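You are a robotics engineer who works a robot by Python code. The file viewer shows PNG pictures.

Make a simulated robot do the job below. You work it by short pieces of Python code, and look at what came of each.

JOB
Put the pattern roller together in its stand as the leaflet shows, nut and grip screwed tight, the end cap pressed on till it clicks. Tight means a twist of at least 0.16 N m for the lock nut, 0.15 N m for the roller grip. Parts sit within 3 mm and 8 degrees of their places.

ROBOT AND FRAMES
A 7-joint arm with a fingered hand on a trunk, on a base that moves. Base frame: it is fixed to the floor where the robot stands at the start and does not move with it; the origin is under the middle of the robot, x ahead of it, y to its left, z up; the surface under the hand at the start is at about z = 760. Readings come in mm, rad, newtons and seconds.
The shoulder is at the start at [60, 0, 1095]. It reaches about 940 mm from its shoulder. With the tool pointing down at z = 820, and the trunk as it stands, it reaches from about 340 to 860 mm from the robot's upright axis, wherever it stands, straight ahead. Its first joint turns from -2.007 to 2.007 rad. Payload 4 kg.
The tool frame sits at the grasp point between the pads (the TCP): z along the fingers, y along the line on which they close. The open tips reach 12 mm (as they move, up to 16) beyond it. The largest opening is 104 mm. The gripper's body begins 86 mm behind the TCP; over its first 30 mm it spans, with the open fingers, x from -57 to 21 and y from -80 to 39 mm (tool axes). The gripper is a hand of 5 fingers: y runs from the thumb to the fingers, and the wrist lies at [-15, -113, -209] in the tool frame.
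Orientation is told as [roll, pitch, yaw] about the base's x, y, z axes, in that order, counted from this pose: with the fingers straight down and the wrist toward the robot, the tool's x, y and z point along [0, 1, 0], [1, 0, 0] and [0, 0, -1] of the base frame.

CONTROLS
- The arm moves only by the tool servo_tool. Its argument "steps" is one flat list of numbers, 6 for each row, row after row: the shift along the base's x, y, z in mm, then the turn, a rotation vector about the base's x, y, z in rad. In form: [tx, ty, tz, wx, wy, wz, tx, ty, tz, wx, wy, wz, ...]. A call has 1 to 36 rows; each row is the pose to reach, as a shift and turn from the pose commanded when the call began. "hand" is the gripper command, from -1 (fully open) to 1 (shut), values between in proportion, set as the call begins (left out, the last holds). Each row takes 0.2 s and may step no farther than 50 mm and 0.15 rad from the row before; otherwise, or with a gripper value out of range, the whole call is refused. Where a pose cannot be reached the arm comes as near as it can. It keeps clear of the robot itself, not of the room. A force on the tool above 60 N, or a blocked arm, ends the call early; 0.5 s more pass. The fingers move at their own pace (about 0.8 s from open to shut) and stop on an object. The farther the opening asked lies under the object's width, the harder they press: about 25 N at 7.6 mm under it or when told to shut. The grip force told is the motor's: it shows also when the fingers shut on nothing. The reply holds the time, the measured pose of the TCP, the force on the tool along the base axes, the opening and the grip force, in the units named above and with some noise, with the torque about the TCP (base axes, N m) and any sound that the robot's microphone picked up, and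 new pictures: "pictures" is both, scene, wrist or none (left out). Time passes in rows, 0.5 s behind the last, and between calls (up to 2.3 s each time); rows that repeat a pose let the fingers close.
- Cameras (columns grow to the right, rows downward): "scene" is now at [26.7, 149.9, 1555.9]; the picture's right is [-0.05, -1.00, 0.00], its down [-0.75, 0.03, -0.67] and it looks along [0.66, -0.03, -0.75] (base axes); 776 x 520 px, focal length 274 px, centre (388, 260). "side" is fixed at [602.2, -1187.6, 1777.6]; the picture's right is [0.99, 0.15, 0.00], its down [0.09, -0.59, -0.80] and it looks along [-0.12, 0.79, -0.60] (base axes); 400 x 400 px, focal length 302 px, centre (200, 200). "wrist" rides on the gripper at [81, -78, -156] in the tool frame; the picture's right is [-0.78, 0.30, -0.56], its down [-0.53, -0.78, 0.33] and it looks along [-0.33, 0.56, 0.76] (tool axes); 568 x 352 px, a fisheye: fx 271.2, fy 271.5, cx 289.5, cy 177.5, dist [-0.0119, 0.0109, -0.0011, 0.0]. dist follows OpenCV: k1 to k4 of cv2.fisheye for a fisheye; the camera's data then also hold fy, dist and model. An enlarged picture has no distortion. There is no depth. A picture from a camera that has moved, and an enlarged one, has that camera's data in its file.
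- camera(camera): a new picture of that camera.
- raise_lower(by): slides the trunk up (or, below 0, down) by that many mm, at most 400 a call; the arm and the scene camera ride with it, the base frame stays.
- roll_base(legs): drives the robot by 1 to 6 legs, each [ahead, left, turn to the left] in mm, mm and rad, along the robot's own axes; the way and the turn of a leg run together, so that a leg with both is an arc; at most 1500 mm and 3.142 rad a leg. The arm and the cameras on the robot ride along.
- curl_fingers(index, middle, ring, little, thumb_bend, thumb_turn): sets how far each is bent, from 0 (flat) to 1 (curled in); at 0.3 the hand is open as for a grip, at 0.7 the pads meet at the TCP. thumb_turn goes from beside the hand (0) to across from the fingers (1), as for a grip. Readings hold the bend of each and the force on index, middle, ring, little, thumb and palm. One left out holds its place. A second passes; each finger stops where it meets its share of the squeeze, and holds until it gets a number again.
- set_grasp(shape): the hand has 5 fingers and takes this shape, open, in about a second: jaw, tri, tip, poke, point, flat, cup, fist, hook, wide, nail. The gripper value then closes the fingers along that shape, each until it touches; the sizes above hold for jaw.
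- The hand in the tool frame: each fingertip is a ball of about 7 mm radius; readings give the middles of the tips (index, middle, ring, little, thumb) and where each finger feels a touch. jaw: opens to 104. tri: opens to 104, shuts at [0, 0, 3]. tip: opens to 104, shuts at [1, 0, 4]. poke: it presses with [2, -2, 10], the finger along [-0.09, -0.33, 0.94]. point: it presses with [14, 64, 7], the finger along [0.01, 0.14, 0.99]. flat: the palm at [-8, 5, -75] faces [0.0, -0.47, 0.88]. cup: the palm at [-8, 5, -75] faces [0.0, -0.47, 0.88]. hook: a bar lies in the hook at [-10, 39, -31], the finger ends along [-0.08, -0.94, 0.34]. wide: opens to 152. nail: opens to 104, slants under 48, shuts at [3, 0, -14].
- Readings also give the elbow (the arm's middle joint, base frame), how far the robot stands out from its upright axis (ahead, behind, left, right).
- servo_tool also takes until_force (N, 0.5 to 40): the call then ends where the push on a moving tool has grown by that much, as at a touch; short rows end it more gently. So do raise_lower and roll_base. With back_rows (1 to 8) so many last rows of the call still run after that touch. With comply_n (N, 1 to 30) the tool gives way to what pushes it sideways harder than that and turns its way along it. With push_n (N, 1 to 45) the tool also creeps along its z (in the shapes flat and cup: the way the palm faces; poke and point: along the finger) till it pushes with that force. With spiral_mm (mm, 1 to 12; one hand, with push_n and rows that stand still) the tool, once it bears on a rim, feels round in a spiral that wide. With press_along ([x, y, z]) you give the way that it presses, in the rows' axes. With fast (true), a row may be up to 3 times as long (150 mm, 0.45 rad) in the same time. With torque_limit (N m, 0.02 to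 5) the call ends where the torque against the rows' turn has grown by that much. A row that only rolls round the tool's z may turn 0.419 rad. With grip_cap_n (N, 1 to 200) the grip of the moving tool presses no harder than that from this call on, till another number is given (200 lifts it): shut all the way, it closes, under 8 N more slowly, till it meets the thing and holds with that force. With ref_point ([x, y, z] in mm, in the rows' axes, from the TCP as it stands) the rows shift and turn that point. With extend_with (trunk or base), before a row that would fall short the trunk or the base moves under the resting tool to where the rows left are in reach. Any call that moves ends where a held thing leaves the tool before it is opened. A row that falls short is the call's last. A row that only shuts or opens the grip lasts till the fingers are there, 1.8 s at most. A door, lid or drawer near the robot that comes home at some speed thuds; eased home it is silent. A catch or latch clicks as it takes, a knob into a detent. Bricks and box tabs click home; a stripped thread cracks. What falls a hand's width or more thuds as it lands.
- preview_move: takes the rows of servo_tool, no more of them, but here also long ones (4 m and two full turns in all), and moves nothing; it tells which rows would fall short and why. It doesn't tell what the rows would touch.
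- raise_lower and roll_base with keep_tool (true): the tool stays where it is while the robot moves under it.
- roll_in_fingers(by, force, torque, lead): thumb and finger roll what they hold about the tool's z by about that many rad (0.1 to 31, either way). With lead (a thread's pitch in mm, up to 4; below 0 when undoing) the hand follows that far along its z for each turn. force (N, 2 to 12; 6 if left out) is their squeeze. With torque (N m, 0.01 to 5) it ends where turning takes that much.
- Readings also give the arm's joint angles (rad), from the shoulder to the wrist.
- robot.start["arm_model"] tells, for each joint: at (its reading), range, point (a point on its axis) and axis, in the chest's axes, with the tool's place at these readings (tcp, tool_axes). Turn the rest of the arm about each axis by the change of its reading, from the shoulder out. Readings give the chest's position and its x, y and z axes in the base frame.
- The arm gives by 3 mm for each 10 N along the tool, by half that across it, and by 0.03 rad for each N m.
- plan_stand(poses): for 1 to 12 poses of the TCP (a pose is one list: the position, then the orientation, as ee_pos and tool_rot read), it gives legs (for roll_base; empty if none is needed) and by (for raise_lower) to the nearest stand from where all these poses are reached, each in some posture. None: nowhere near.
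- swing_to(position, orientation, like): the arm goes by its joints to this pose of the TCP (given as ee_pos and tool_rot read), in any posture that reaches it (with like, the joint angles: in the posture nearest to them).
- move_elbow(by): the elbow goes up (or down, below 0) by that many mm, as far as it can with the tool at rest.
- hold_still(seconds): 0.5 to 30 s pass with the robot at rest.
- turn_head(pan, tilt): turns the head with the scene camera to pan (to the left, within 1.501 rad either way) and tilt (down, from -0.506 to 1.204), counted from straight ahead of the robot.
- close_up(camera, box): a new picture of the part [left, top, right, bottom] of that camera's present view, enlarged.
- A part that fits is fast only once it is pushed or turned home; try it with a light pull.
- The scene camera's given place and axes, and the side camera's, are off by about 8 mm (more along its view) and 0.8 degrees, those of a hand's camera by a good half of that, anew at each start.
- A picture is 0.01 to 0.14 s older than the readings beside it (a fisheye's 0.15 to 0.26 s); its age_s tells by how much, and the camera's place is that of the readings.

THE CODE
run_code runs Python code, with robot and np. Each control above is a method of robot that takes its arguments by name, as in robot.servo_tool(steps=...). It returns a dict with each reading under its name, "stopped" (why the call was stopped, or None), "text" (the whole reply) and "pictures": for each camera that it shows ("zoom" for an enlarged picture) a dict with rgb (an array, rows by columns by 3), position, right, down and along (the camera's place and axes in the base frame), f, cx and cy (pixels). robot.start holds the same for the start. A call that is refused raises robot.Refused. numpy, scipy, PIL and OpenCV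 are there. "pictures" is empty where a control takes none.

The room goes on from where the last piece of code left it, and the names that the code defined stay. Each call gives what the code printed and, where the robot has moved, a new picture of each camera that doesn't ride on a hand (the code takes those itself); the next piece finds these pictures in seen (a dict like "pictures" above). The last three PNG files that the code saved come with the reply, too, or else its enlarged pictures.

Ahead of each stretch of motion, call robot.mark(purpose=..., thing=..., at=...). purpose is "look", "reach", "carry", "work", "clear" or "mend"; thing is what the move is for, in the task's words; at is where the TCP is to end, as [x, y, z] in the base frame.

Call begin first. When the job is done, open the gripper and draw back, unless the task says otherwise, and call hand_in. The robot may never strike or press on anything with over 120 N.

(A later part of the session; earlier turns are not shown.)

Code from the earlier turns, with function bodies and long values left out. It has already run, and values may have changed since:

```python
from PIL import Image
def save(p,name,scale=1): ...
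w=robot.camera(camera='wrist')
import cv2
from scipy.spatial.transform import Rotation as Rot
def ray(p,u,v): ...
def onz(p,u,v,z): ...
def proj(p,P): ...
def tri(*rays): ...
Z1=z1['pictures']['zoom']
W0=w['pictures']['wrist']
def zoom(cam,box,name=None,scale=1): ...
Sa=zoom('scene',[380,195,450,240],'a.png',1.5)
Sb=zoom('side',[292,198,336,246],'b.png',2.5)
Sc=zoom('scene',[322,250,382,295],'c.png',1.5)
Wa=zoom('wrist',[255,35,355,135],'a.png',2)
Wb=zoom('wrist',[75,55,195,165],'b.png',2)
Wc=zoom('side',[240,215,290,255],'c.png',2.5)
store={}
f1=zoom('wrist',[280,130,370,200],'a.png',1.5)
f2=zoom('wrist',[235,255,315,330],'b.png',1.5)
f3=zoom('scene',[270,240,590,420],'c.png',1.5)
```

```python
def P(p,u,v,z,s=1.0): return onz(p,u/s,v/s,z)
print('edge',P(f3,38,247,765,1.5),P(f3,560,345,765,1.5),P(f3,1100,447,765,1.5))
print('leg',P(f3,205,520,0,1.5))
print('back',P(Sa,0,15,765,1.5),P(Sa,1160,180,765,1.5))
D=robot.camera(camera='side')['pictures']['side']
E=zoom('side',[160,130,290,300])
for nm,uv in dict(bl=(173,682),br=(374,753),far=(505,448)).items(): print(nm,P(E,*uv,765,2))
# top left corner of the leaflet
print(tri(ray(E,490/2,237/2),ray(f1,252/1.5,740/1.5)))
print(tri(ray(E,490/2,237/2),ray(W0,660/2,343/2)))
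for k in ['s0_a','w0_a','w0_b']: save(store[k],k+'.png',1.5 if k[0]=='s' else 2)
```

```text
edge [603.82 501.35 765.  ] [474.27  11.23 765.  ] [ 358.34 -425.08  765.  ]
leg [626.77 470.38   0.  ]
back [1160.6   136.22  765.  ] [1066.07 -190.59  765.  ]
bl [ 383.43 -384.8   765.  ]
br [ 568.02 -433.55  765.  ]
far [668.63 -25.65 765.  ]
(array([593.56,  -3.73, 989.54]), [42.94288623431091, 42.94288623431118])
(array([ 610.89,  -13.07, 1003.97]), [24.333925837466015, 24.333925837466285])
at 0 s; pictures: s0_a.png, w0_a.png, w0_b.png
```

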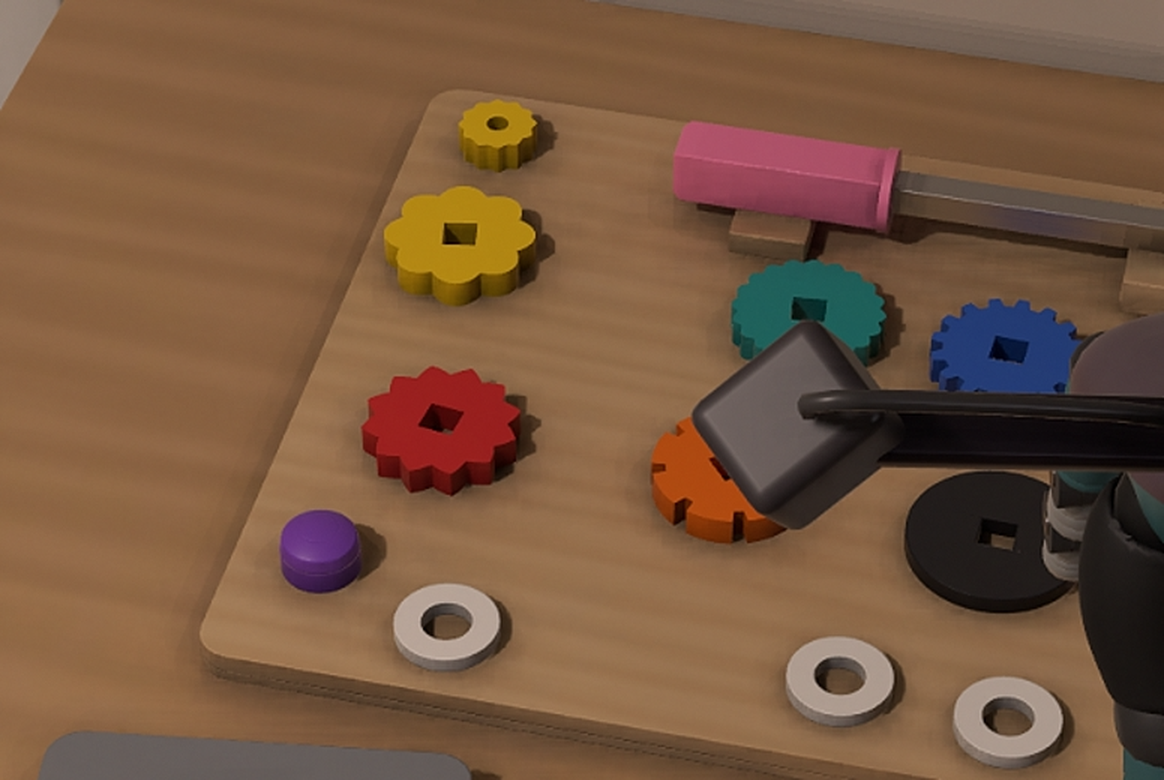

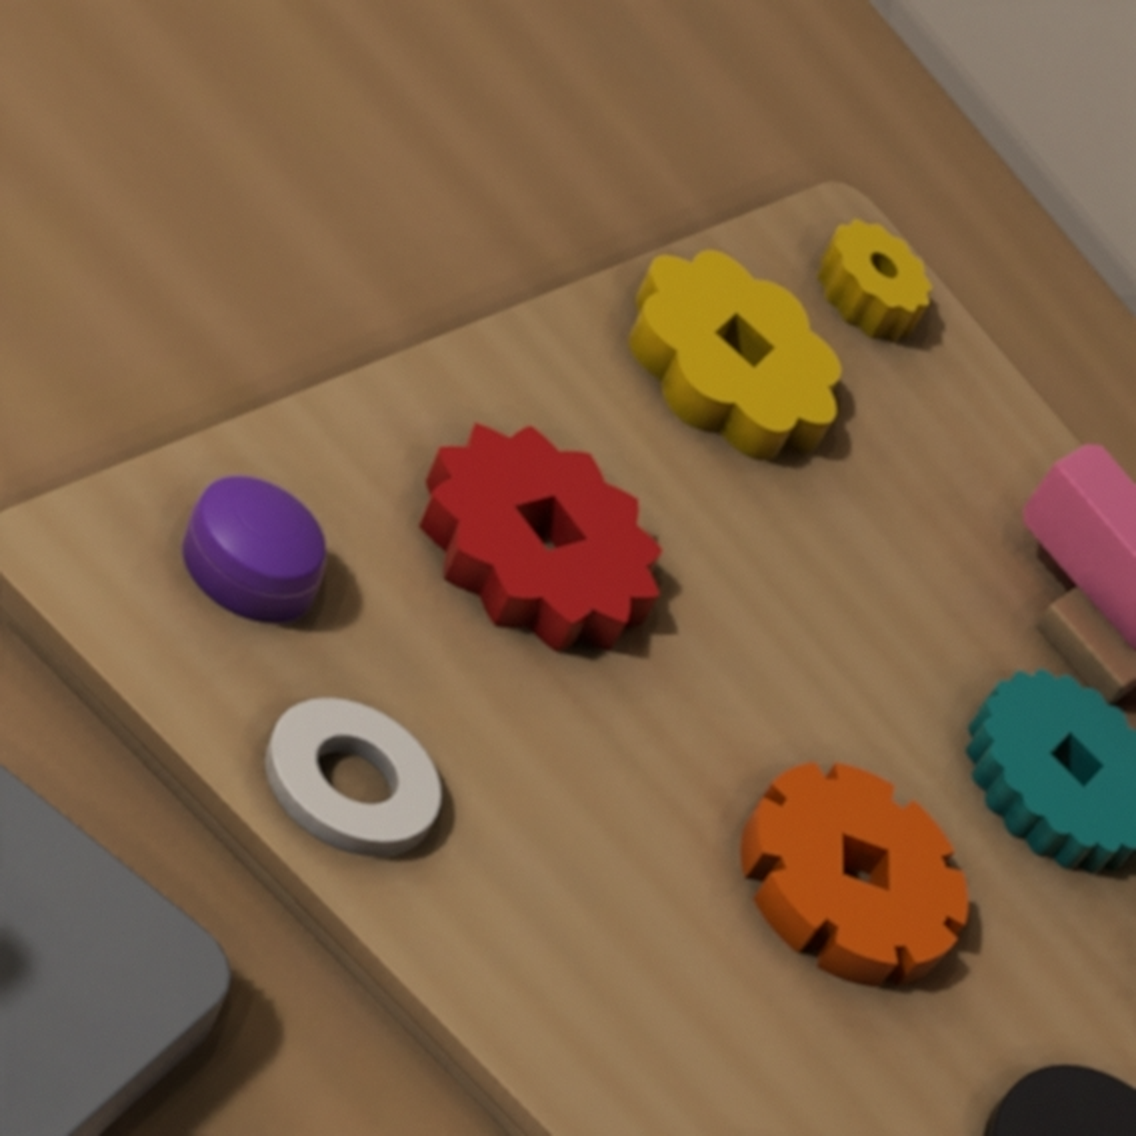

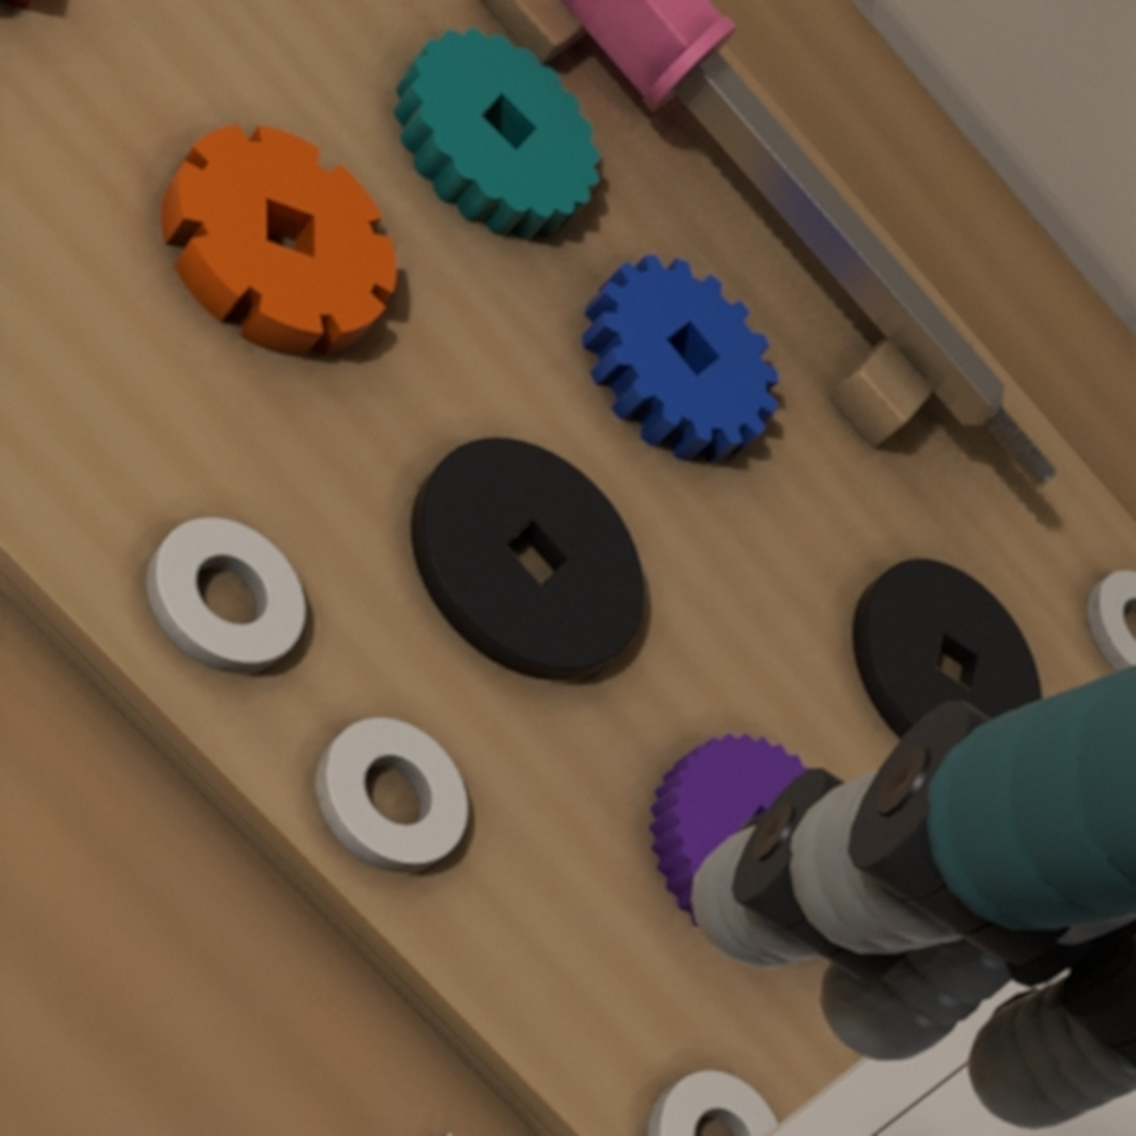

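```python
for p in [W0,Wa,Wb,f1,f2,store['w0_a']]:
    print({k:(np.round(v,4).tolist() if not isinstance(v,str) else v) for k,v in p.items() if k!='rgb'})
print(w['ee_pos'] if 'ee_pos' in w else w.keys(), w['text'])
store['d_a']=zoom('side',[260,185,325,225],'a.png',2.5)
store['d_b']=zoom('side',[228,172,268,202],'b.png',2.5)
store['d_c']=zoom('side',[275,215,320,260],'c.png',2.5)
```

```text
{'position': [400.5, 115.6, 1198.7], 'right': [0.2957, -0.7756, 0.5577], 'down': [-0.7774, -0.5346, -0.3314], 'along': [0.5552, -0.3355, -0.761], 'f': 271.2, 'cx': 289.5, 'cy': 177.5, 'fy': 271.5, 'dist': [-0.0119, 0.0109, -0.0011, 0.0], 'model': 'fisheye', 'age_s': 0.2}
{'position': [400.5, 115.6, 1198.7], 'right': [0.2957, -0.7756, 0.5577], 'down': [-0.7774, -0.5346, -0.3314], 'along': [0.5552, -0.3355, -0.761], 'f': 1301.1, 'cx': 198.2, 'cy': 773.3, 'age_s': 0.2}
{'position': [400.5, 115.6, 1198.7], 'right': [0.2957, -0.7756, 0.5577], 'down': [-0.7774, -0.5346, -0.3314], 'along': [0.5552, -0.3355, -0.761], 'f': 746.8, 'cx': 839.8, 'cy': 541.4, 'age_s': 0.2}
{'position': [400.5, 115.6, 1198.7], 'right': [0.2957, -0.7756, 0.5577], 'down': [-0.7774, -0.5346, -0.3314], 'along': [0.5552, -0.3355, -0.761], 'f': 1645.7, 'cx': 58.1, 'cy': 363.4, 'age_s': 0.2}
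{'position': [400.5, 115.6, 1198.7], 'right': [0.2957, -0.7756, 0.5577], 'down': [-0.7774, -0.5346, -0.3314], 'along': [0.5552, -0.3355, -0.761], 'f': 1632.2, 'cx': 384.6, 'cy': -479.9, 'age_s': 0.2}
{'position': [400.5, 115.6, 1198.7], 'right': [0.2957, -0.7756, 0.5577], 'down': [-0.7774, -0.5346, -0.3314], 'along': [0.5552, -0.3355, -0.761], 'f': 1150.9, 'cx': 612.2, 'cy': 815.7, 'age_s': 0.2}
dict_keys(['stopped', 'text', 'taken', 'pictures']) taken
at 0 s; pictures: a.png, b.png, c.png
```

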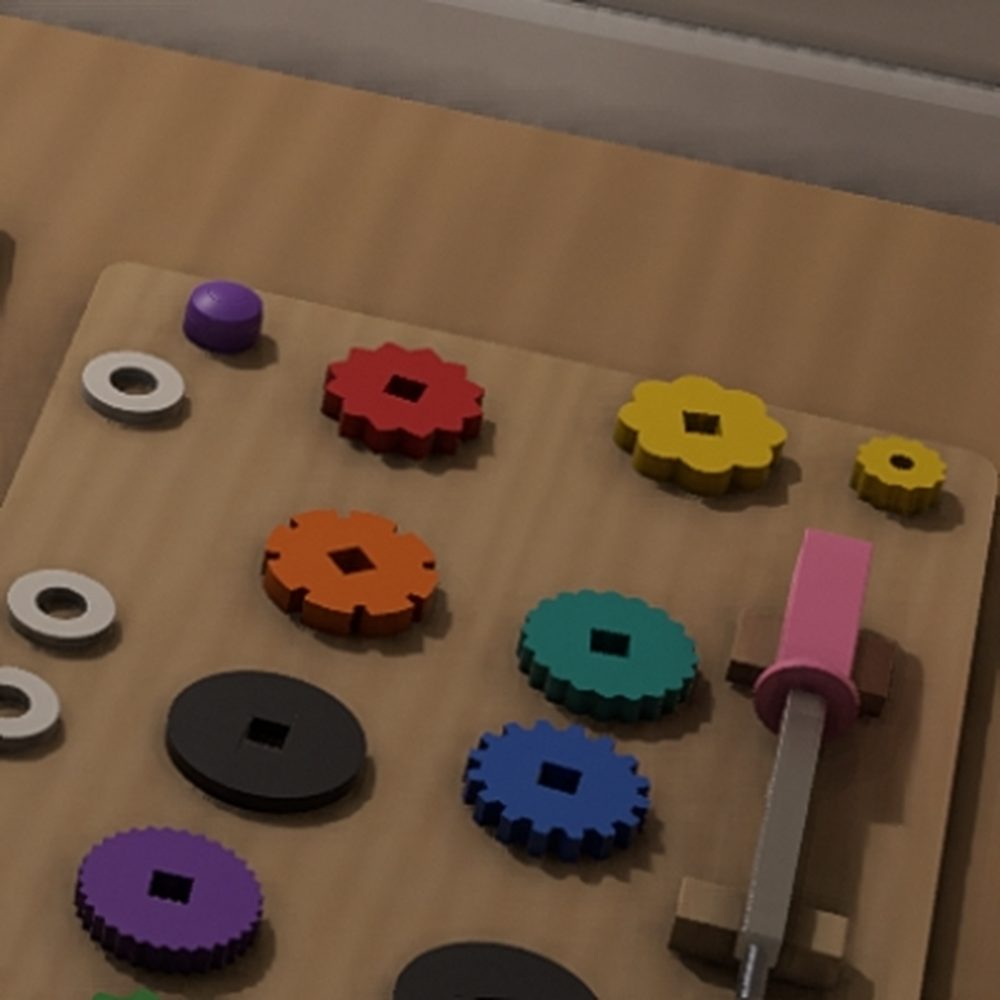

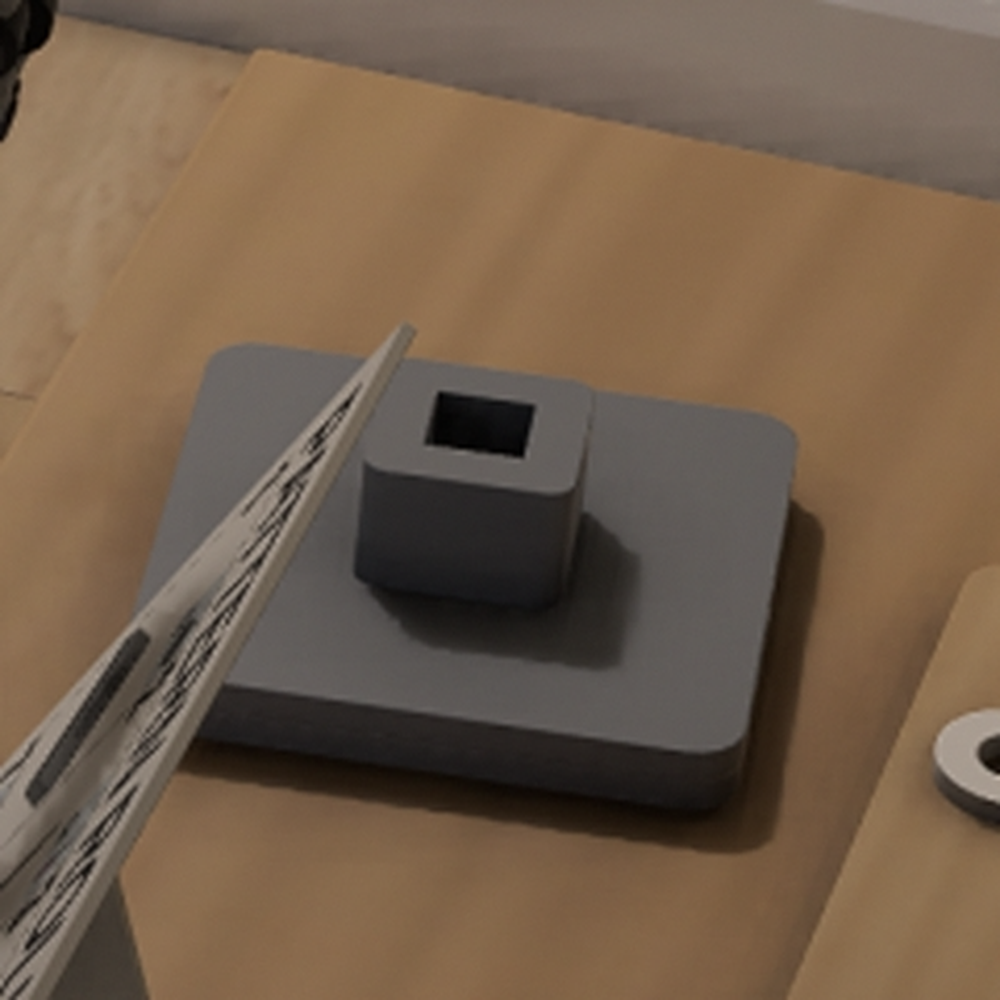

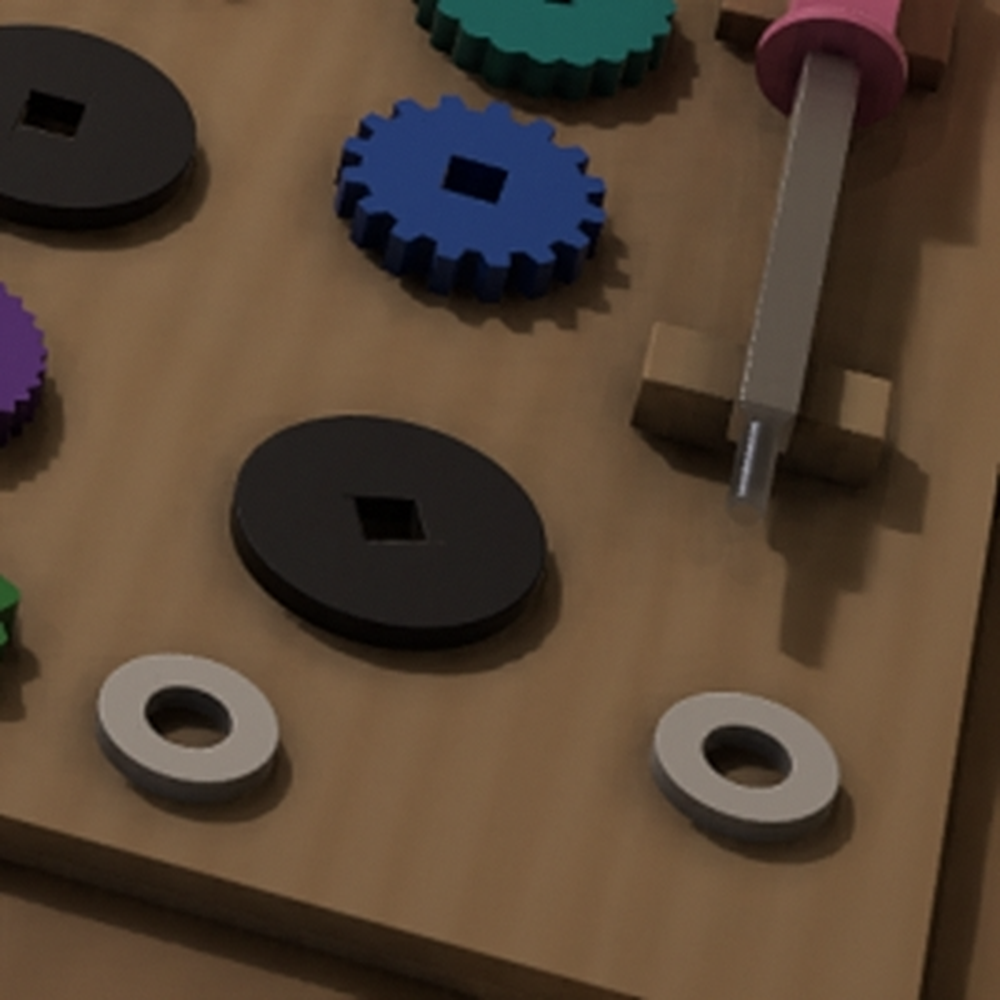

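```python
from scipy.optimize import least_squares
def Rn(p):
    M=np.stack([p['right'],p['down'],p['along']],1); U,_,Vt=np.linalg.svd(M); return U@Vt
CAL={'scene':np.zeros(6),'side':np.zeros(6),'wrist':np.zeros(6)}
SIG={'scene':[5,5,8,.009,.009,.009],'side':[5,5,8,.009,.009,.009],'wrist':[3,3,4.5,.005,.005,.005]}
def cal(p,cam,c=None):
    c=CAL[cam] if c is None else c
    R0=Rn(p); R=R0@Rot.from_rotvec(c[3:]).as_matrix()
    q=dict(p); q['position']=np.array(p['position'])+R0@c[:3]; q['right'],q['down'],q['along']=R.T
    return q
OBS=[]  # (cam, picture, scale, name, u, v)
def add(cam,p,s,**kw):
    q={k:v for k,v in p.items() if k!='rgb'}
    for k,(u,v) in kw.items(): OBS.append((cam,q,k,u/s,v/s))
add('scene',store['s0_a'],1.5,nut=(497.5,123.5),yel=(459.5,234),red=(440.5,418),w1=(446.5,621.5),w2=(840,675),w3=(1008,716),blk1=(997,535),blue=(1008.5,349.5),teal=(809,309.5))
add('wrist',store['w0_a'],2,nut=(884,265),yel=(745,339.5),red=(550.5,522),w1=(357.5,769),org=(866,861),teal=(1077,759))
add('wrist',store['w0_b'],2,org=(290.5,227),teal=(509.5,120.5),blue=(693,348.5),blk1=(537.5,553.5),w2=(230.5,589),w3=(397,790),blk2=(957,661))
add('side',store['d_a'],2.5,nut=(902,462.5),yel=(701.5,423.5),red=(405,387.5),w1=(133.5,381),org=(351,560),teal=(610,641),blue=(560,776.5),blk1=(269,732.5),w2=(62,601.5),pur=(171,886))
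add('side',store['d_c'],2.5,blk2=(390,518.5),w5=(188.5,717),w6=(747,756),blue=(475,179))
add('side',Wc,2.5,w2=(480,34),w3=(405.5,161),pur=(623,402.5),grn=(593,621),w5=(870,745),blk1=(747.5,203))
add('wrist',f1,1.5,blk2=(395,169.5))
add('scene',Sc,1.5,h1=(481,257.5),h2=(589.5,264),h3=(573.5,349),h4=(462.5,342))   # far-left, far-right, near-right, near-left
add('wrist',Wb,2,h1=(678,497),h2=(754.5,556.5),h3=(692,601),h4=(611,540))
add('side',store['d_b'],2.5,h1=(536,402.5),h2=(526,457.5),h3=(425,445),h4=(437,391))
add('scene',f3,1.5,tc=(38,247)); add('side',store['d_b'],2.5,tc=(258,50))
add('scene',Z1,1,lc=(84,368)); add('wrist',W0,2,lc=(412,527))
GROUP={'wheel':['yel','red','org','teal','blue','pur','grn'],'washer':['w1','w2','w3','w4','w5','w6'],'disc':['blk1','blk2'],'hole':['h1','h2','h3','h4']}
PT={}
EXTRA=[]
def BA(verbose=True):
    names=sorted({o[2] for o in OBS})
    for n in names:
        if n not in PT:
            rs=[ray(cal(o[1],o[0]),o[3],o[4]) for o in OBS if o[2]==n]
            if max(np.linalg.norm(a[0]-rs[0][0]) for a in rs)>50: PT[n]=tri(*rs)[0]
            else: o,d=rs[0]; PT[n]=o+d*(785-o[2])/d[2]
    cams=list(CAL)
    x0=np.concatenate([CAL[c]/np.array(SIG[c]) for c in cams]+[PT[n] for n in names])
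    pre=[]
    for cam,q,n,u,v in OBS:
        R0=Rn(q); o,d=ray(q,u,v); pre.append((cams.index(cam),R0,o,R0.T@d,names.index(n)))
    ci=np.array([a[0] for a in pre]);R0=np.array([a[1] for a in pre]);O=np.array([a[2] for a in pre]);Dc=np.array([a[3] for a in pre]);ni=np.array([a[4] for a in pre])
    S=np.array([SIG[c] for c in cams])
    def err(x):
        C=x[:6*len(cams)].reshape(-1,6)*S; X=x[6*len(cams):].reshape(-1,3)
        Rd=Rot.from_rotvec(C[:,3:]).as_matrix()
        d=np.einsum('nij,njk,nk->ni',R0,Rd[ci],Dc); o=O+np.einsum('nij,nj->ni',R0,C[ci,:3])
        v=X[ni]-o; return np.cross(v,d),np.linalg.norm(v,axis=1),X
    def f(x):
        e,L,X=err(x)
        r=[(e/np.sqrt(0.25**2+(L*0.0004)**2)[:,None]).ravel(),x[:6*len(cams)]]
        for g,l in GROUP.items():
            z=np.array([X[names.index(n),2] for n in l if n in names])
            if len(z): r.append((z-z.mean())/0.1)
        for fn in EXTRA: r.append(np.atleast_1d(fn({n:X[i] for i,n in enumerate(names)})))
        return np.concatenate(r)
    s=least_squares(f,x0,loss='soft_l1',f_scale=2.5)
    e,L,X=err(s.x)
    for i,c in enumerate(cams): CAL[c]=s.x[6*i:6*i+6]*S[i]
    for i,n in enumerate(names): PT[n]=X[i]
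    cov=np.linalg.pinv(s.jac.T@s.jac); sd=np.sqrt(np.diag(cov))
    if verbose:
        for i,c in enumerate(cams): print(c,CAL[c][:3],CAL[c][3:]*1000,'sd',sd[6*i:6*i+3]*S[i][:3],sd[6*i+3:6*i+6]*S[i][3:]*1000)
        for i,n in enumerate(names): print(n,X[i],sd[6*len(cams)+3*i:6*len(cams)+3*i+3],np.linalg.norm(e[ni==i],axis=1))
BA()
```

```text
scene [-1.82  2.56  2.15] [ -7.24  -0.97 -17.79] sd [3.41 3.16 4.88] [3.38 3.87 3.06]
side [-3.61  2.79  1.27] [-5.8  -2.48 -0.54] sd [4.57 4.63 7.63] [2.53 3.48 3.92]
wrist [ 1.5  -1.85 -0.9 ] [ 0.88 -1.47 -0.18] sd [2.72 2.68 3.66] [3.56 3.61 2.9 ]
blk1 [809.28   5.29 775.03] [4.49 3.59 4.73] [0.56 0.22 0.72 0.18]
blk2 [ 873.32 -116.    775.05] [4.74 3.74 4.73] [0.02 0.23 0.12]
blue [900.22  -7.49 779.22] [4.88 3.77 4.82] [0.27 0.17 0.29 0.28]
grn [ 765.79 -154.44  779.23] [4.28 3.52 4.82] [0.]
h1 [661.5  271.47 806.44] [4.25 4.07 4.8 ] [0.17 0.13 0.45]
h2 [659.31 249.37 806.43] [4.22 3.95 4.8 ] [0.1  0.1  0.43]
h3 [637.03 251.38 806.43] [4.13 3.93 4.8 ] [0.17 0.09 0.12]
h4 [639.23 273.63 806.43] [4.15 4.05 4.8 ] [0.22 0.13 0.27]
lc [483.96   5.56 752.01] [3.74 3.1  5.29] [0.33 0.16]
nut [1035.31  179.73  779.7 ] [5.74 4.47 5.06] [0.26 0.13 0.16]
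org [841.75  96.17 779.24] [4.66 3.78 4.82] [0.16 0.12 0.43]
pur [775.13 -78.33 779.23] [4.32 3.51 4.82] [0.11 0.11]
red [866.94 199.09 779.23] [4.88 4.14 4.83] [0.33 0.11 0.13]
tc [590.54 501.46 755.98] [4.57 5.68 5.75] [0.05 0.14]
teal [923.8   64.44 779.24] [5.06 3.91 4.82] [0.25 0.18 0.24 0.31]
w1 [771.96 195.7  774.28] [4.54 3.94 4.72] [0.04 0.05 0.18]
w2 [744.33  64.51 774.29] [4.32 3.53 4.72] [0.14 0.03 0.26 0.27]
w3 [724.83  10.19 774.28] [4.22 3.44 4.71] [0.15 0.03 0.21]
w5 [ 827.47 -180.07  774.28] [4.55 3.56 4.72] [0.04 0.04]
w6 [ 938.68 -174.29  774.28] [5.11 3.89 4.72] [0.]
yel [969.05 193.69 779.23] [5.43 4.36 4.83] [0.18 0.14 0.45]
at 0 s; pictures: none, as the robot has not moved
```

```python
EXTRA.append(lambda X:(X['tc'][2]-760)/3)
BA(False)
th=np.radians(-14.9); N=np.array([np.cos(th),np.sin(th),0]); T=np.array([-np.sin(th),np.cos(th),0])
def nt(P): P=np.asarray(P); return np.array([P@N,P@T,P[2]])
def onplane(r,n,c): o,d=r; return o+d*(c-o@n)/(d@n)
def C(cam,p,u,v,s=1): return ray(cal(p,cam),u/s,v/s)
def CZ(cam,p,u,v,z,s=1): return onplane(C(cam,p,u,v,s),np.array([0,0,1.]),z)
for k in PT: print(k,PT[k],nt(PT[k]))
print('edge',[nt(CZ('scene',f3,u,v,759,1.5)) for u,v in [(38,247),(560,345),(1100,447)]])
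print('leg',nt(CZ('scene',f3,205,520,0,1.5)))
print('back',nt(CZ('scene',Sa,0,15,759,1.5)),nt(CZ('scene',Sa,1160,180,759,1.5)))
tl=onplane(C('side',store['d_b'],411,326,2.5),T,nt(PT['lc'])[1]); print('easel top left',tl,nt(tl))
print('easel foot',[nt(CZ('side',E,u,v,762,2)) for u,v in [(173,682),(374,753),(505,448)]])
print('grip foot',CZ('side',Wc,224,594,771,2.5),'w4',CZ('side',Wc,283,440,776,2.5))
# shaft points
print('thread tip',tri(C('wrist',Wa,818,947,2),C('side',Sb,388,828,2.5)))
print('handle top corners',tri(C('scene',Sa,137,236,1.5),C('side',Sb,469,184,2.5),C('wrist',Wa,208,226,2)))
print(tri(C('scene',Sa,158,189,1.5),C('side',Sb,556,204,2.5),C('wrist',Wa,258,207,2)))
print('sq end near top',tri(C('scene',Sa,910,357,1.5),C('side',Sb,380,736,2.5),C('wrist',Wa,754,871,2)))
print('sq start near top',tri(C('scene',Sa,449,285,1.5),C('side',Sb,444,403,2.5),C('wrist',Wa,440,502,2)))
```

```text
blk1 [807.93   5.05 777.42] [779.46 212.63 777.42]
blk2 [ 871.86 -116.04  777.44] [872.39 112.05 777.44]
blue [898.64  -7.74 781.67] [870.42 223.59 781.67]
grn [ 764.56 -154.51  781.68] [778.58  47.28 781.68]
h1 [660.33 270.54 808.99] [568.56 431.23 808.99]
h2 [658.14 248.51 808.99] [572.11 409.39 808.99]
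h3 [635.93 250.52 808.99] [550.13 405.61 808.99]
h4 [638.12 272.7  808.99] [546.54 427.61 808.99]
lc [483.31   5.52 754.6 ] [465.65 129.61 754.6 ]
nut [1033.34  178.96  782.21] [952.58 438.65 782.21]
org [840.27  95.71 781.68] [787.4  308.55 781.68]
pur [773.85 -78.52 781.68] [768.02 123.1  781.68]
red [865.39 198.34 781.68] [785.3  414.2  781.68]
tc [589.36 499.6  759.14] [441.08 634.34 759.14]
teal [922.15  64.01 781.68] [874.68 298.97 781.68]
w1 [770.64 195.   776.73] [694.59 386.6  776.73]
w2 [743.08  64.17 776.73] [701.6  253.08 776.73]
w3 [723.63   9.99 776.73] [696.73 195.72 776.73]
w5 [ 826.11 -180.08  776.73] [844.64  38.39 776.73]
w6 [ 937.06 -174.33  776.73] [950.38  72.48 776.73]
yel [967.27 192.92 781.68] [885.14 435.16 781.68]
edge [array([441.14, 634.46, 759.  ]), array([452.49, 130.83, 759.  ]), array([ 462.17, -324.45,  759.  ])]
leg [468.02 601.33   0.  ]
back [1071.45  434.61  759.  ] [1074.58   96.49  759.  ]
easel top left [ 623.84  -31.87 1023.95] [ 611.06  129.61 1023.95]
easel foot [array([ 466.61, -283.36,  762.  ]), array([ 656.69, -282.4 ,  762.  ]), array([648.46, 133.39, 762.  ])]
grip foot [ 681.22 -147.28  771.  ] w4 [693.9 -97.8 776. ]
thread tip (array([ 941.18, -116.8 ,  792.08]), [0.05849858140400005, 0.05849858140414111])
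handle top corners (array([988.12, 110.58, 801.66]), [0.4974482843335368, 0.4418877987781556, 0.7160055873099878])
(array([1007.52,  103.99,  802.27]), [0.12733201788476425, 0.10519332697159624, 0.08613948267512474])
sq end near top (array([942.77, -89.48, 795.33]), [0.4111975107220171, 0.6736499126394593, 0.5729642957329989])
sq start near top (array([971.95,  28.63, 797.23]), [0.06560402807412714, 0.2997709107806003, 0.23512584614030616])
at 0 s; pictures: none, as the robot has not moved
```

```python
tgt=155*N+305*T; wz=-0.24
a=-wz/2; v=np.array([[np.cos(a),-np.sin(a)],[np.sin(a),np.cos(a)]])@tgt[:2]*(a/np.sin(a))
print(tgt,v)
robot.mark(purpose='reach',thing='roller shaft',at=[700,174,1044])
r=robot.roll_base(legs=[[float(v[0]),float(v[1]),wz]])
print(r['text'])
```

```text
[228.21 254.89   0.  ] [196.53 281.05]
time: 2.6
ee_pos: [700.0, 177.8, 1042.7]
tool_rot: [-0.001, 0.001, -0.237]
force: [1.4, -0.2, 0.2]
moment: [-0.02, 0.0, 0.02]
finger_gap: 103.8
grip_force: 0.0
shape: jaw
bend: [0.3, 0.3, 0.3, 0.3, 0.3, 0.97]
finger forces: [0.0, 0.0, 0.1, 0.0, 0.1, 0.0]
fingertips: [[7.1, 57.7, 2.2], [-11.1, 58.8, 5.3], [-27.5, 59.1, 0.2], [-43.5, 57.2, -19.1], [0.0, -59.8, 1.9]]
joint angles: [-0.463, 0.04, -0.41, 2.115, -0.059, 0.346, 0.106]
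elbow: [298.5, 244.0, 1445.5]
trunk travel left (down, up): [-675.0, 315.0]
robot x, y, heading: [229.4, 257.2, -0.239]
stands out: [555.0, 276.0, 276.0, 276.0]
chest position: [227.7, 259.0, 1095.6]
chest axes: [[0.9715, -0.237, -0.0009], [0.237, 0.9715, -0.0008], [0.0011, 0.0006, 1.0]]
head pan, tilt: [-0.047, 0.841]
at 3 s; pictures: scene, side
```

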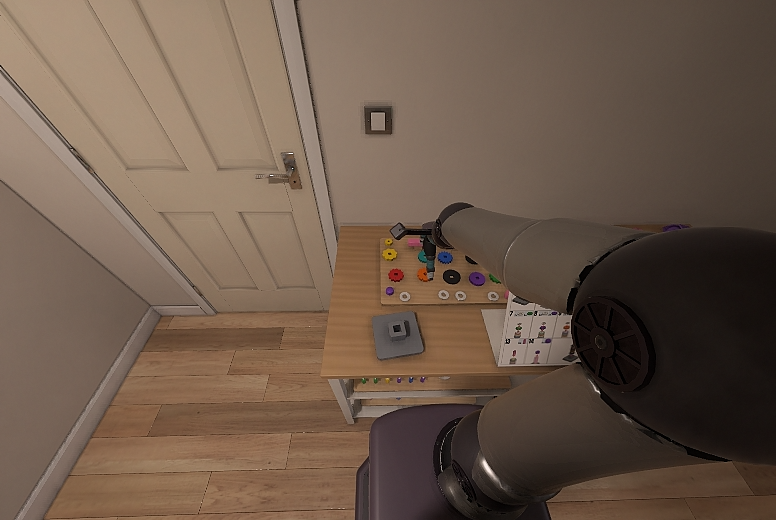

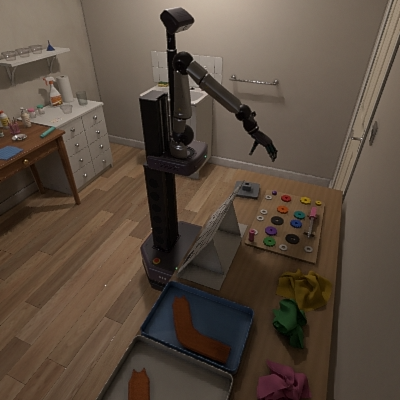

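```python
from scipy import ndimage as ndi
NAT={}
def fresh(cam):
    NAT[cam]=robot.camera(camera=cam)['pictures'][cam]; return NAT[cam]
def look(cam,Pw,half,minpx=None):
    """enlarged picture round a world point; half in mm"""
    q=cal(NAT[cam],cam); Pw=np.array(Pw,float)
    c=proj(q,Pw)[0]; L=np.linalg.norm(Pw-q['position'])
    h=half*q['f']/L*(1.0 if cam=='wrist' else 1.15); H,W=NAT[cam]['rgb'].shape[:2]
    b=[max(0,c[0]-h),max(0,c[1]-h),min(W,c[0]+h),min(H,c[1]+h)]
    return zoom(cam,b)
def sample(q,X,blur=0):
    uv=proj(q,X.reshape(-1,3))-0.5; im=q['rgb'].astype(np.float32)
    if blur: im=cv2.GaussianBlur(im,(0,0),blur)
    out=np.stack([ndi.map_coordinates(im[...,k],[uv[:,1],uv[:,0]],order=1,mode='constant') for k in range(3)],-1)
    return out.reshape(X.shape[:-1]+(3,))
def rect(cam,p,c,half,res=0.1,ex=None,ey=None):
    """top-down view: picture right = ex (default -T), up = ey (default N)"""
    ex=-T if ex is None else ex; ey=N if ey is None else ey
    g=np.arange(-half,half,res)+res/2
    X=np.array(c)+g[None,:,None]*ex-g[:,None,None]*ey
    return sample(cal(p,cam),X)
def edge_pts(q,pts,nrm,w=2.0,step=0.05):
    """outermost clear colour step along nrm (pointing to the plain face)"""
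    s=np.arange(-w,w+1e-6,step)
    v=sample(q,pts[:,None,:]+s[None,:,None]*nrm[:,None,:],blur=0.8)
    v=np.sqrt(v+4); v=ndi.gaussian_filter1d(v,3,axis=1)
    g=np.linalg.norm(np.gradient(v,axis=1),axis=2)
    off=[];wt=[]
    for gi in g:
        pk=[i for i in range(3,len(gi)-3) if gi[i]>=gi[i-1] and gi[i]>=gi[i+1] and gi[i]>0.4*gi[3:-3].max()]
        if not pk: off.append(0);wt.append(0);continue
        i=pk[-1]; lo,hi=max(0,i-5),min(len(gi),i+6); ww=np.maximum(gi[lo:hi]-0.6*gi[i],0)
        off.append((s[lo:hi]*ww).sum()/max(ww.sum(),1e-9)); wt.append(gi[i])
    return pts+np.array(off)[:,None]*nrm,np.array(wt)
def fit_hole(cam,p,c,size,yaw=None,round_=False,search=4.0,ex=np.array([1.,0,0]),ey=np.array([0,1.,0]),show=True):
    q=cal(p,cam); c=np.array(c,float); res=0.25; half=size*0.75+search+4
    g=np.arange(-half,half,res)+res/2
    im=np.sqrt(sample(q,c+g[None,:,None]*ex+g[:,None,None]*ey,blur=1)+4)
    im=cv2.GaussianBlur(im.astype(np.float32),(0,0),1.5)
    gx=np.gradient(im,axis=1);gy=np.gradient(im,axis=0)
    def outline(yw,sz,n=14):
        if round_:
            a=np.linspace(0,2*np.pi,4*n,endpoint=False); nr=np.stack([np.cos(a),np.sin(a)],1); return nr*sz/2,nr
        P_=[];N_=[]
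        for k in range(4):
            a=yw+k*np.pi/2; nr=np.array([np.cos(a),np.sin(a)]); tg=np.array([-nr[1],nr[0]])
            for t_ in np.linspace(-0.36,0.36,n): P_.append(nr*sz/2+tg*t_*sz);N_.append(nr)
        return np.array(P_),np.array(N_)
    best=(-1,)
    dd=np.arange(-search,search+.01,0.5); DX,DY=np.meshgrid(dd,dd)
    for yw in ([0] if round_ else (np.radians(np.arange(-45,45,3)) if yaw is None else yaw+np.radians(np.arange(-9,10,3)))):
        o,nr=outline(yw,size,8)
        ix=np.clip(((o[:,0]+DX[...,None]+half)/res).astype(int),0,len(g)-1); iy=np.clip(((o[:,1]+DY[...,None]+half)/res).astype(int),0,len(g)-1)
        sc=np.sqrt(np.linalg.norm(gx[iy,ix]*nr[:,0,None]+gy[iy,ix]*nr[:,1,None],axis=-1)).mean(-1)
        i=np.unravel_index(sc.argmax(),sc.shape)
        if sc[i]>best[0]: best=(sc[i],DX[i],DY[i],yw)
    x=np.array([best[1],best[2],best[3],size]); B=np.stack([ex,ey])
    for it,wd in enumerate([1.5,1.0]):
        o,nr=outline(x[2],x[3]); e,wt=edge_pts(q,c+(o+x[:2])@B,nr@B,wd); e2=(e-c)@B.T; side=np.repeat(np.arange(4),14)
        def f(y):
            d=e2-y[:2]
            if round_: return np.r_[(np.linalg.norm(d,axis=1)-y[3]/2)*(wt>0),y[2]]
            a=y[2]+side*np.pi/2; return (d[:,0]*np.cos(a)+d[:,1]*np.sin(a)-y[3]/2)*(wt>0)
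        s=least_squares(f,x,loss='cauchy',f_scale=0.12); x=s.x
    cen=c+x[:2]@B; rms=float(np.median(np.abs(s.fun)))
    img=None
    if show:
        hs=size*1.1; img=np.clip(rect(cam,p,cen,hs,hs/95,ex=-ey,ey=ex),0,255); img=np.ascontiguousarray((255*(img/255)**0.6).astype(np.uint8))
        o,_=outline(x[2],x[3],5)
        for a in o: cv2.circle(img,(int(round(95-a[1]/hs*95-.5)),int(round(95-a[0]/hs*95-.5))),1,(0,255,0),-1)
    return dict(c=cen,yaw=x[2],size=x[3],rms=rms,uv=proj(q,cen)[0],img=img)
def sheet(imgs,name,cols=6):
    h=max(i.shape[0] for i in imgs); w_=max(i.shape[1] for i in imgs); rows=(len(imgs)+cols-1)//cols
    S=np.zeros((rows*h,min(cols,len(imgs))*w_,3),np.uint8)
    for k,i in enumerate(imgs): S[k//cols*h:k//cols*h+i.shape[0],k%cols*w_:k%cols*w_+i.shape[1]]=i
    Image.fromarray(S).save(name)
fresh('scene');fresh('wrist');fresh('side')
save(NAT['wrist'],'a.png',2)
store['s1_a']=zoom('scene',[375,230,515,310],'b.png',1.5)
PT['w4']=np.array([693.9,-97.8,776.7])
SZ={k:13.0 for k in GROUP['wheel']+GROUP['disc']}; SZ.update({k:18.5 for k in GROUP['washer']}); SZ['nut']=8; SZ['hole']=22.3
PT['hole']=np.mean([PT[k] for k in ['h1','h2','h3','h4']],0)
def meas(cam,n,p=None,**kw):
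    p=look(cam,PT[n],SZ[n]*1.0+12) if p is None else p
    m=fit_hole(cam,p,PT[n],SZ[n],round_=(n[0]=='w' or n=='nut'),**kw); m['p']=p; m['cam']=cam; m['n']=n
    cv2.putText(m['img'],cam[:2]+' '+n,(2,14),0,0.5,(255,255,255),1)
    print(cam,n,m['c'],'d',m['c']-PT[n],'yaw %.1f size %.2f rms %.2f'%(np.degrees(m['yaw']),m['size'],m['rms']))
    return m
M=[meas('scene',n) for n in ['nut','yel','red','w1','w2','w3','w4','blk1','blue','pur','hole']]+[meas('wrist',n) for n in ['nut','yel','red','w1','org','teal']]
sheet([m['img'] for m in M],'c.png')
```

```text
scene nut [1033.28  178.42  782.21] d [-0.06 -0.54  0.  ] yaw 0.0 size 8.49 rms 0.05
scene yel [967.42 192.64 781.68] d [ 0.14 -0.28  0.  ] yaw -2.9 size 12.47 rms 0.06
scene red [865.44 197.94 781.68] d [ 0.05 -0.4   0.  ] yaw -22.2 size 12.44 rms 0.07
scene w1 [770.98 194.97 776.73] d [ 0.34 -0.04  0.  ] yaw 0.0 size 17.23 rms 0.04
scene w2 [743.47  64.42 776.73] d [0.39 0.26 0.  ] yaw 0.0 size 17.20 rms 0.05
scene w3 [724.14  10.47 776.73] d [0.52 0.48 0.  ] yaw 0.0 size 17.23 rms 0.05
scene w4 [693.83 -96.42 776.7 ] d [-0.07  1.38  0.  ] yaw 0.0 size 17.20 rms 0.05
scene blk1 [808.15   5.52 777.42] d [0.22 0.47 0.  ] yaw -15.4 size 12.94 rms 0.05
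scene blue [898.64  -7.34 781.67] d [-0.01  0.4   0.  ] yaw -18.6 size 12.44 rms 0.05
scene pur [774.18 -77.51 781.68] d [0.32 1.01 0.  ] yaw -12.2 size 12.48 rms 0.06
scene hole [648.59 260.86 808.99] d [0.46 0.3  0.  ] yaw -6.0 size 22.23 rms 0.04
wrist nut [1033.33  179.32  782.21] d [-0.01  0.36  0.  ] yaw 0.0 size 8.37 rms 0.03
wrist yel [967.67 193.33 781.68] d [0.39 0.41 0.  ] yaw -2.6 size 12.41 rms 0.04
wrist red [866.13 198.45 781.68] d [0.73 0.11 0.  ] yaw -22.0 size 12.42 rms 0.04
wrist w1 [772.06 195.25 776.73] d [1.41 0.25 0.  ] yaw 0.0 size 17.11 rms 0.02
wrist org [841.33  96.43 781.68] d [1.06 0.73 0.  ] yaw 25.1 size 12.42 rms 0.04
wrist teal [922.81  64.99 781.68] d [0.66 0.98 0.  ] yaw -8.1 size 12.41 rms 0.04
at 3 s; pictures: a.png, b.png, c.png
```

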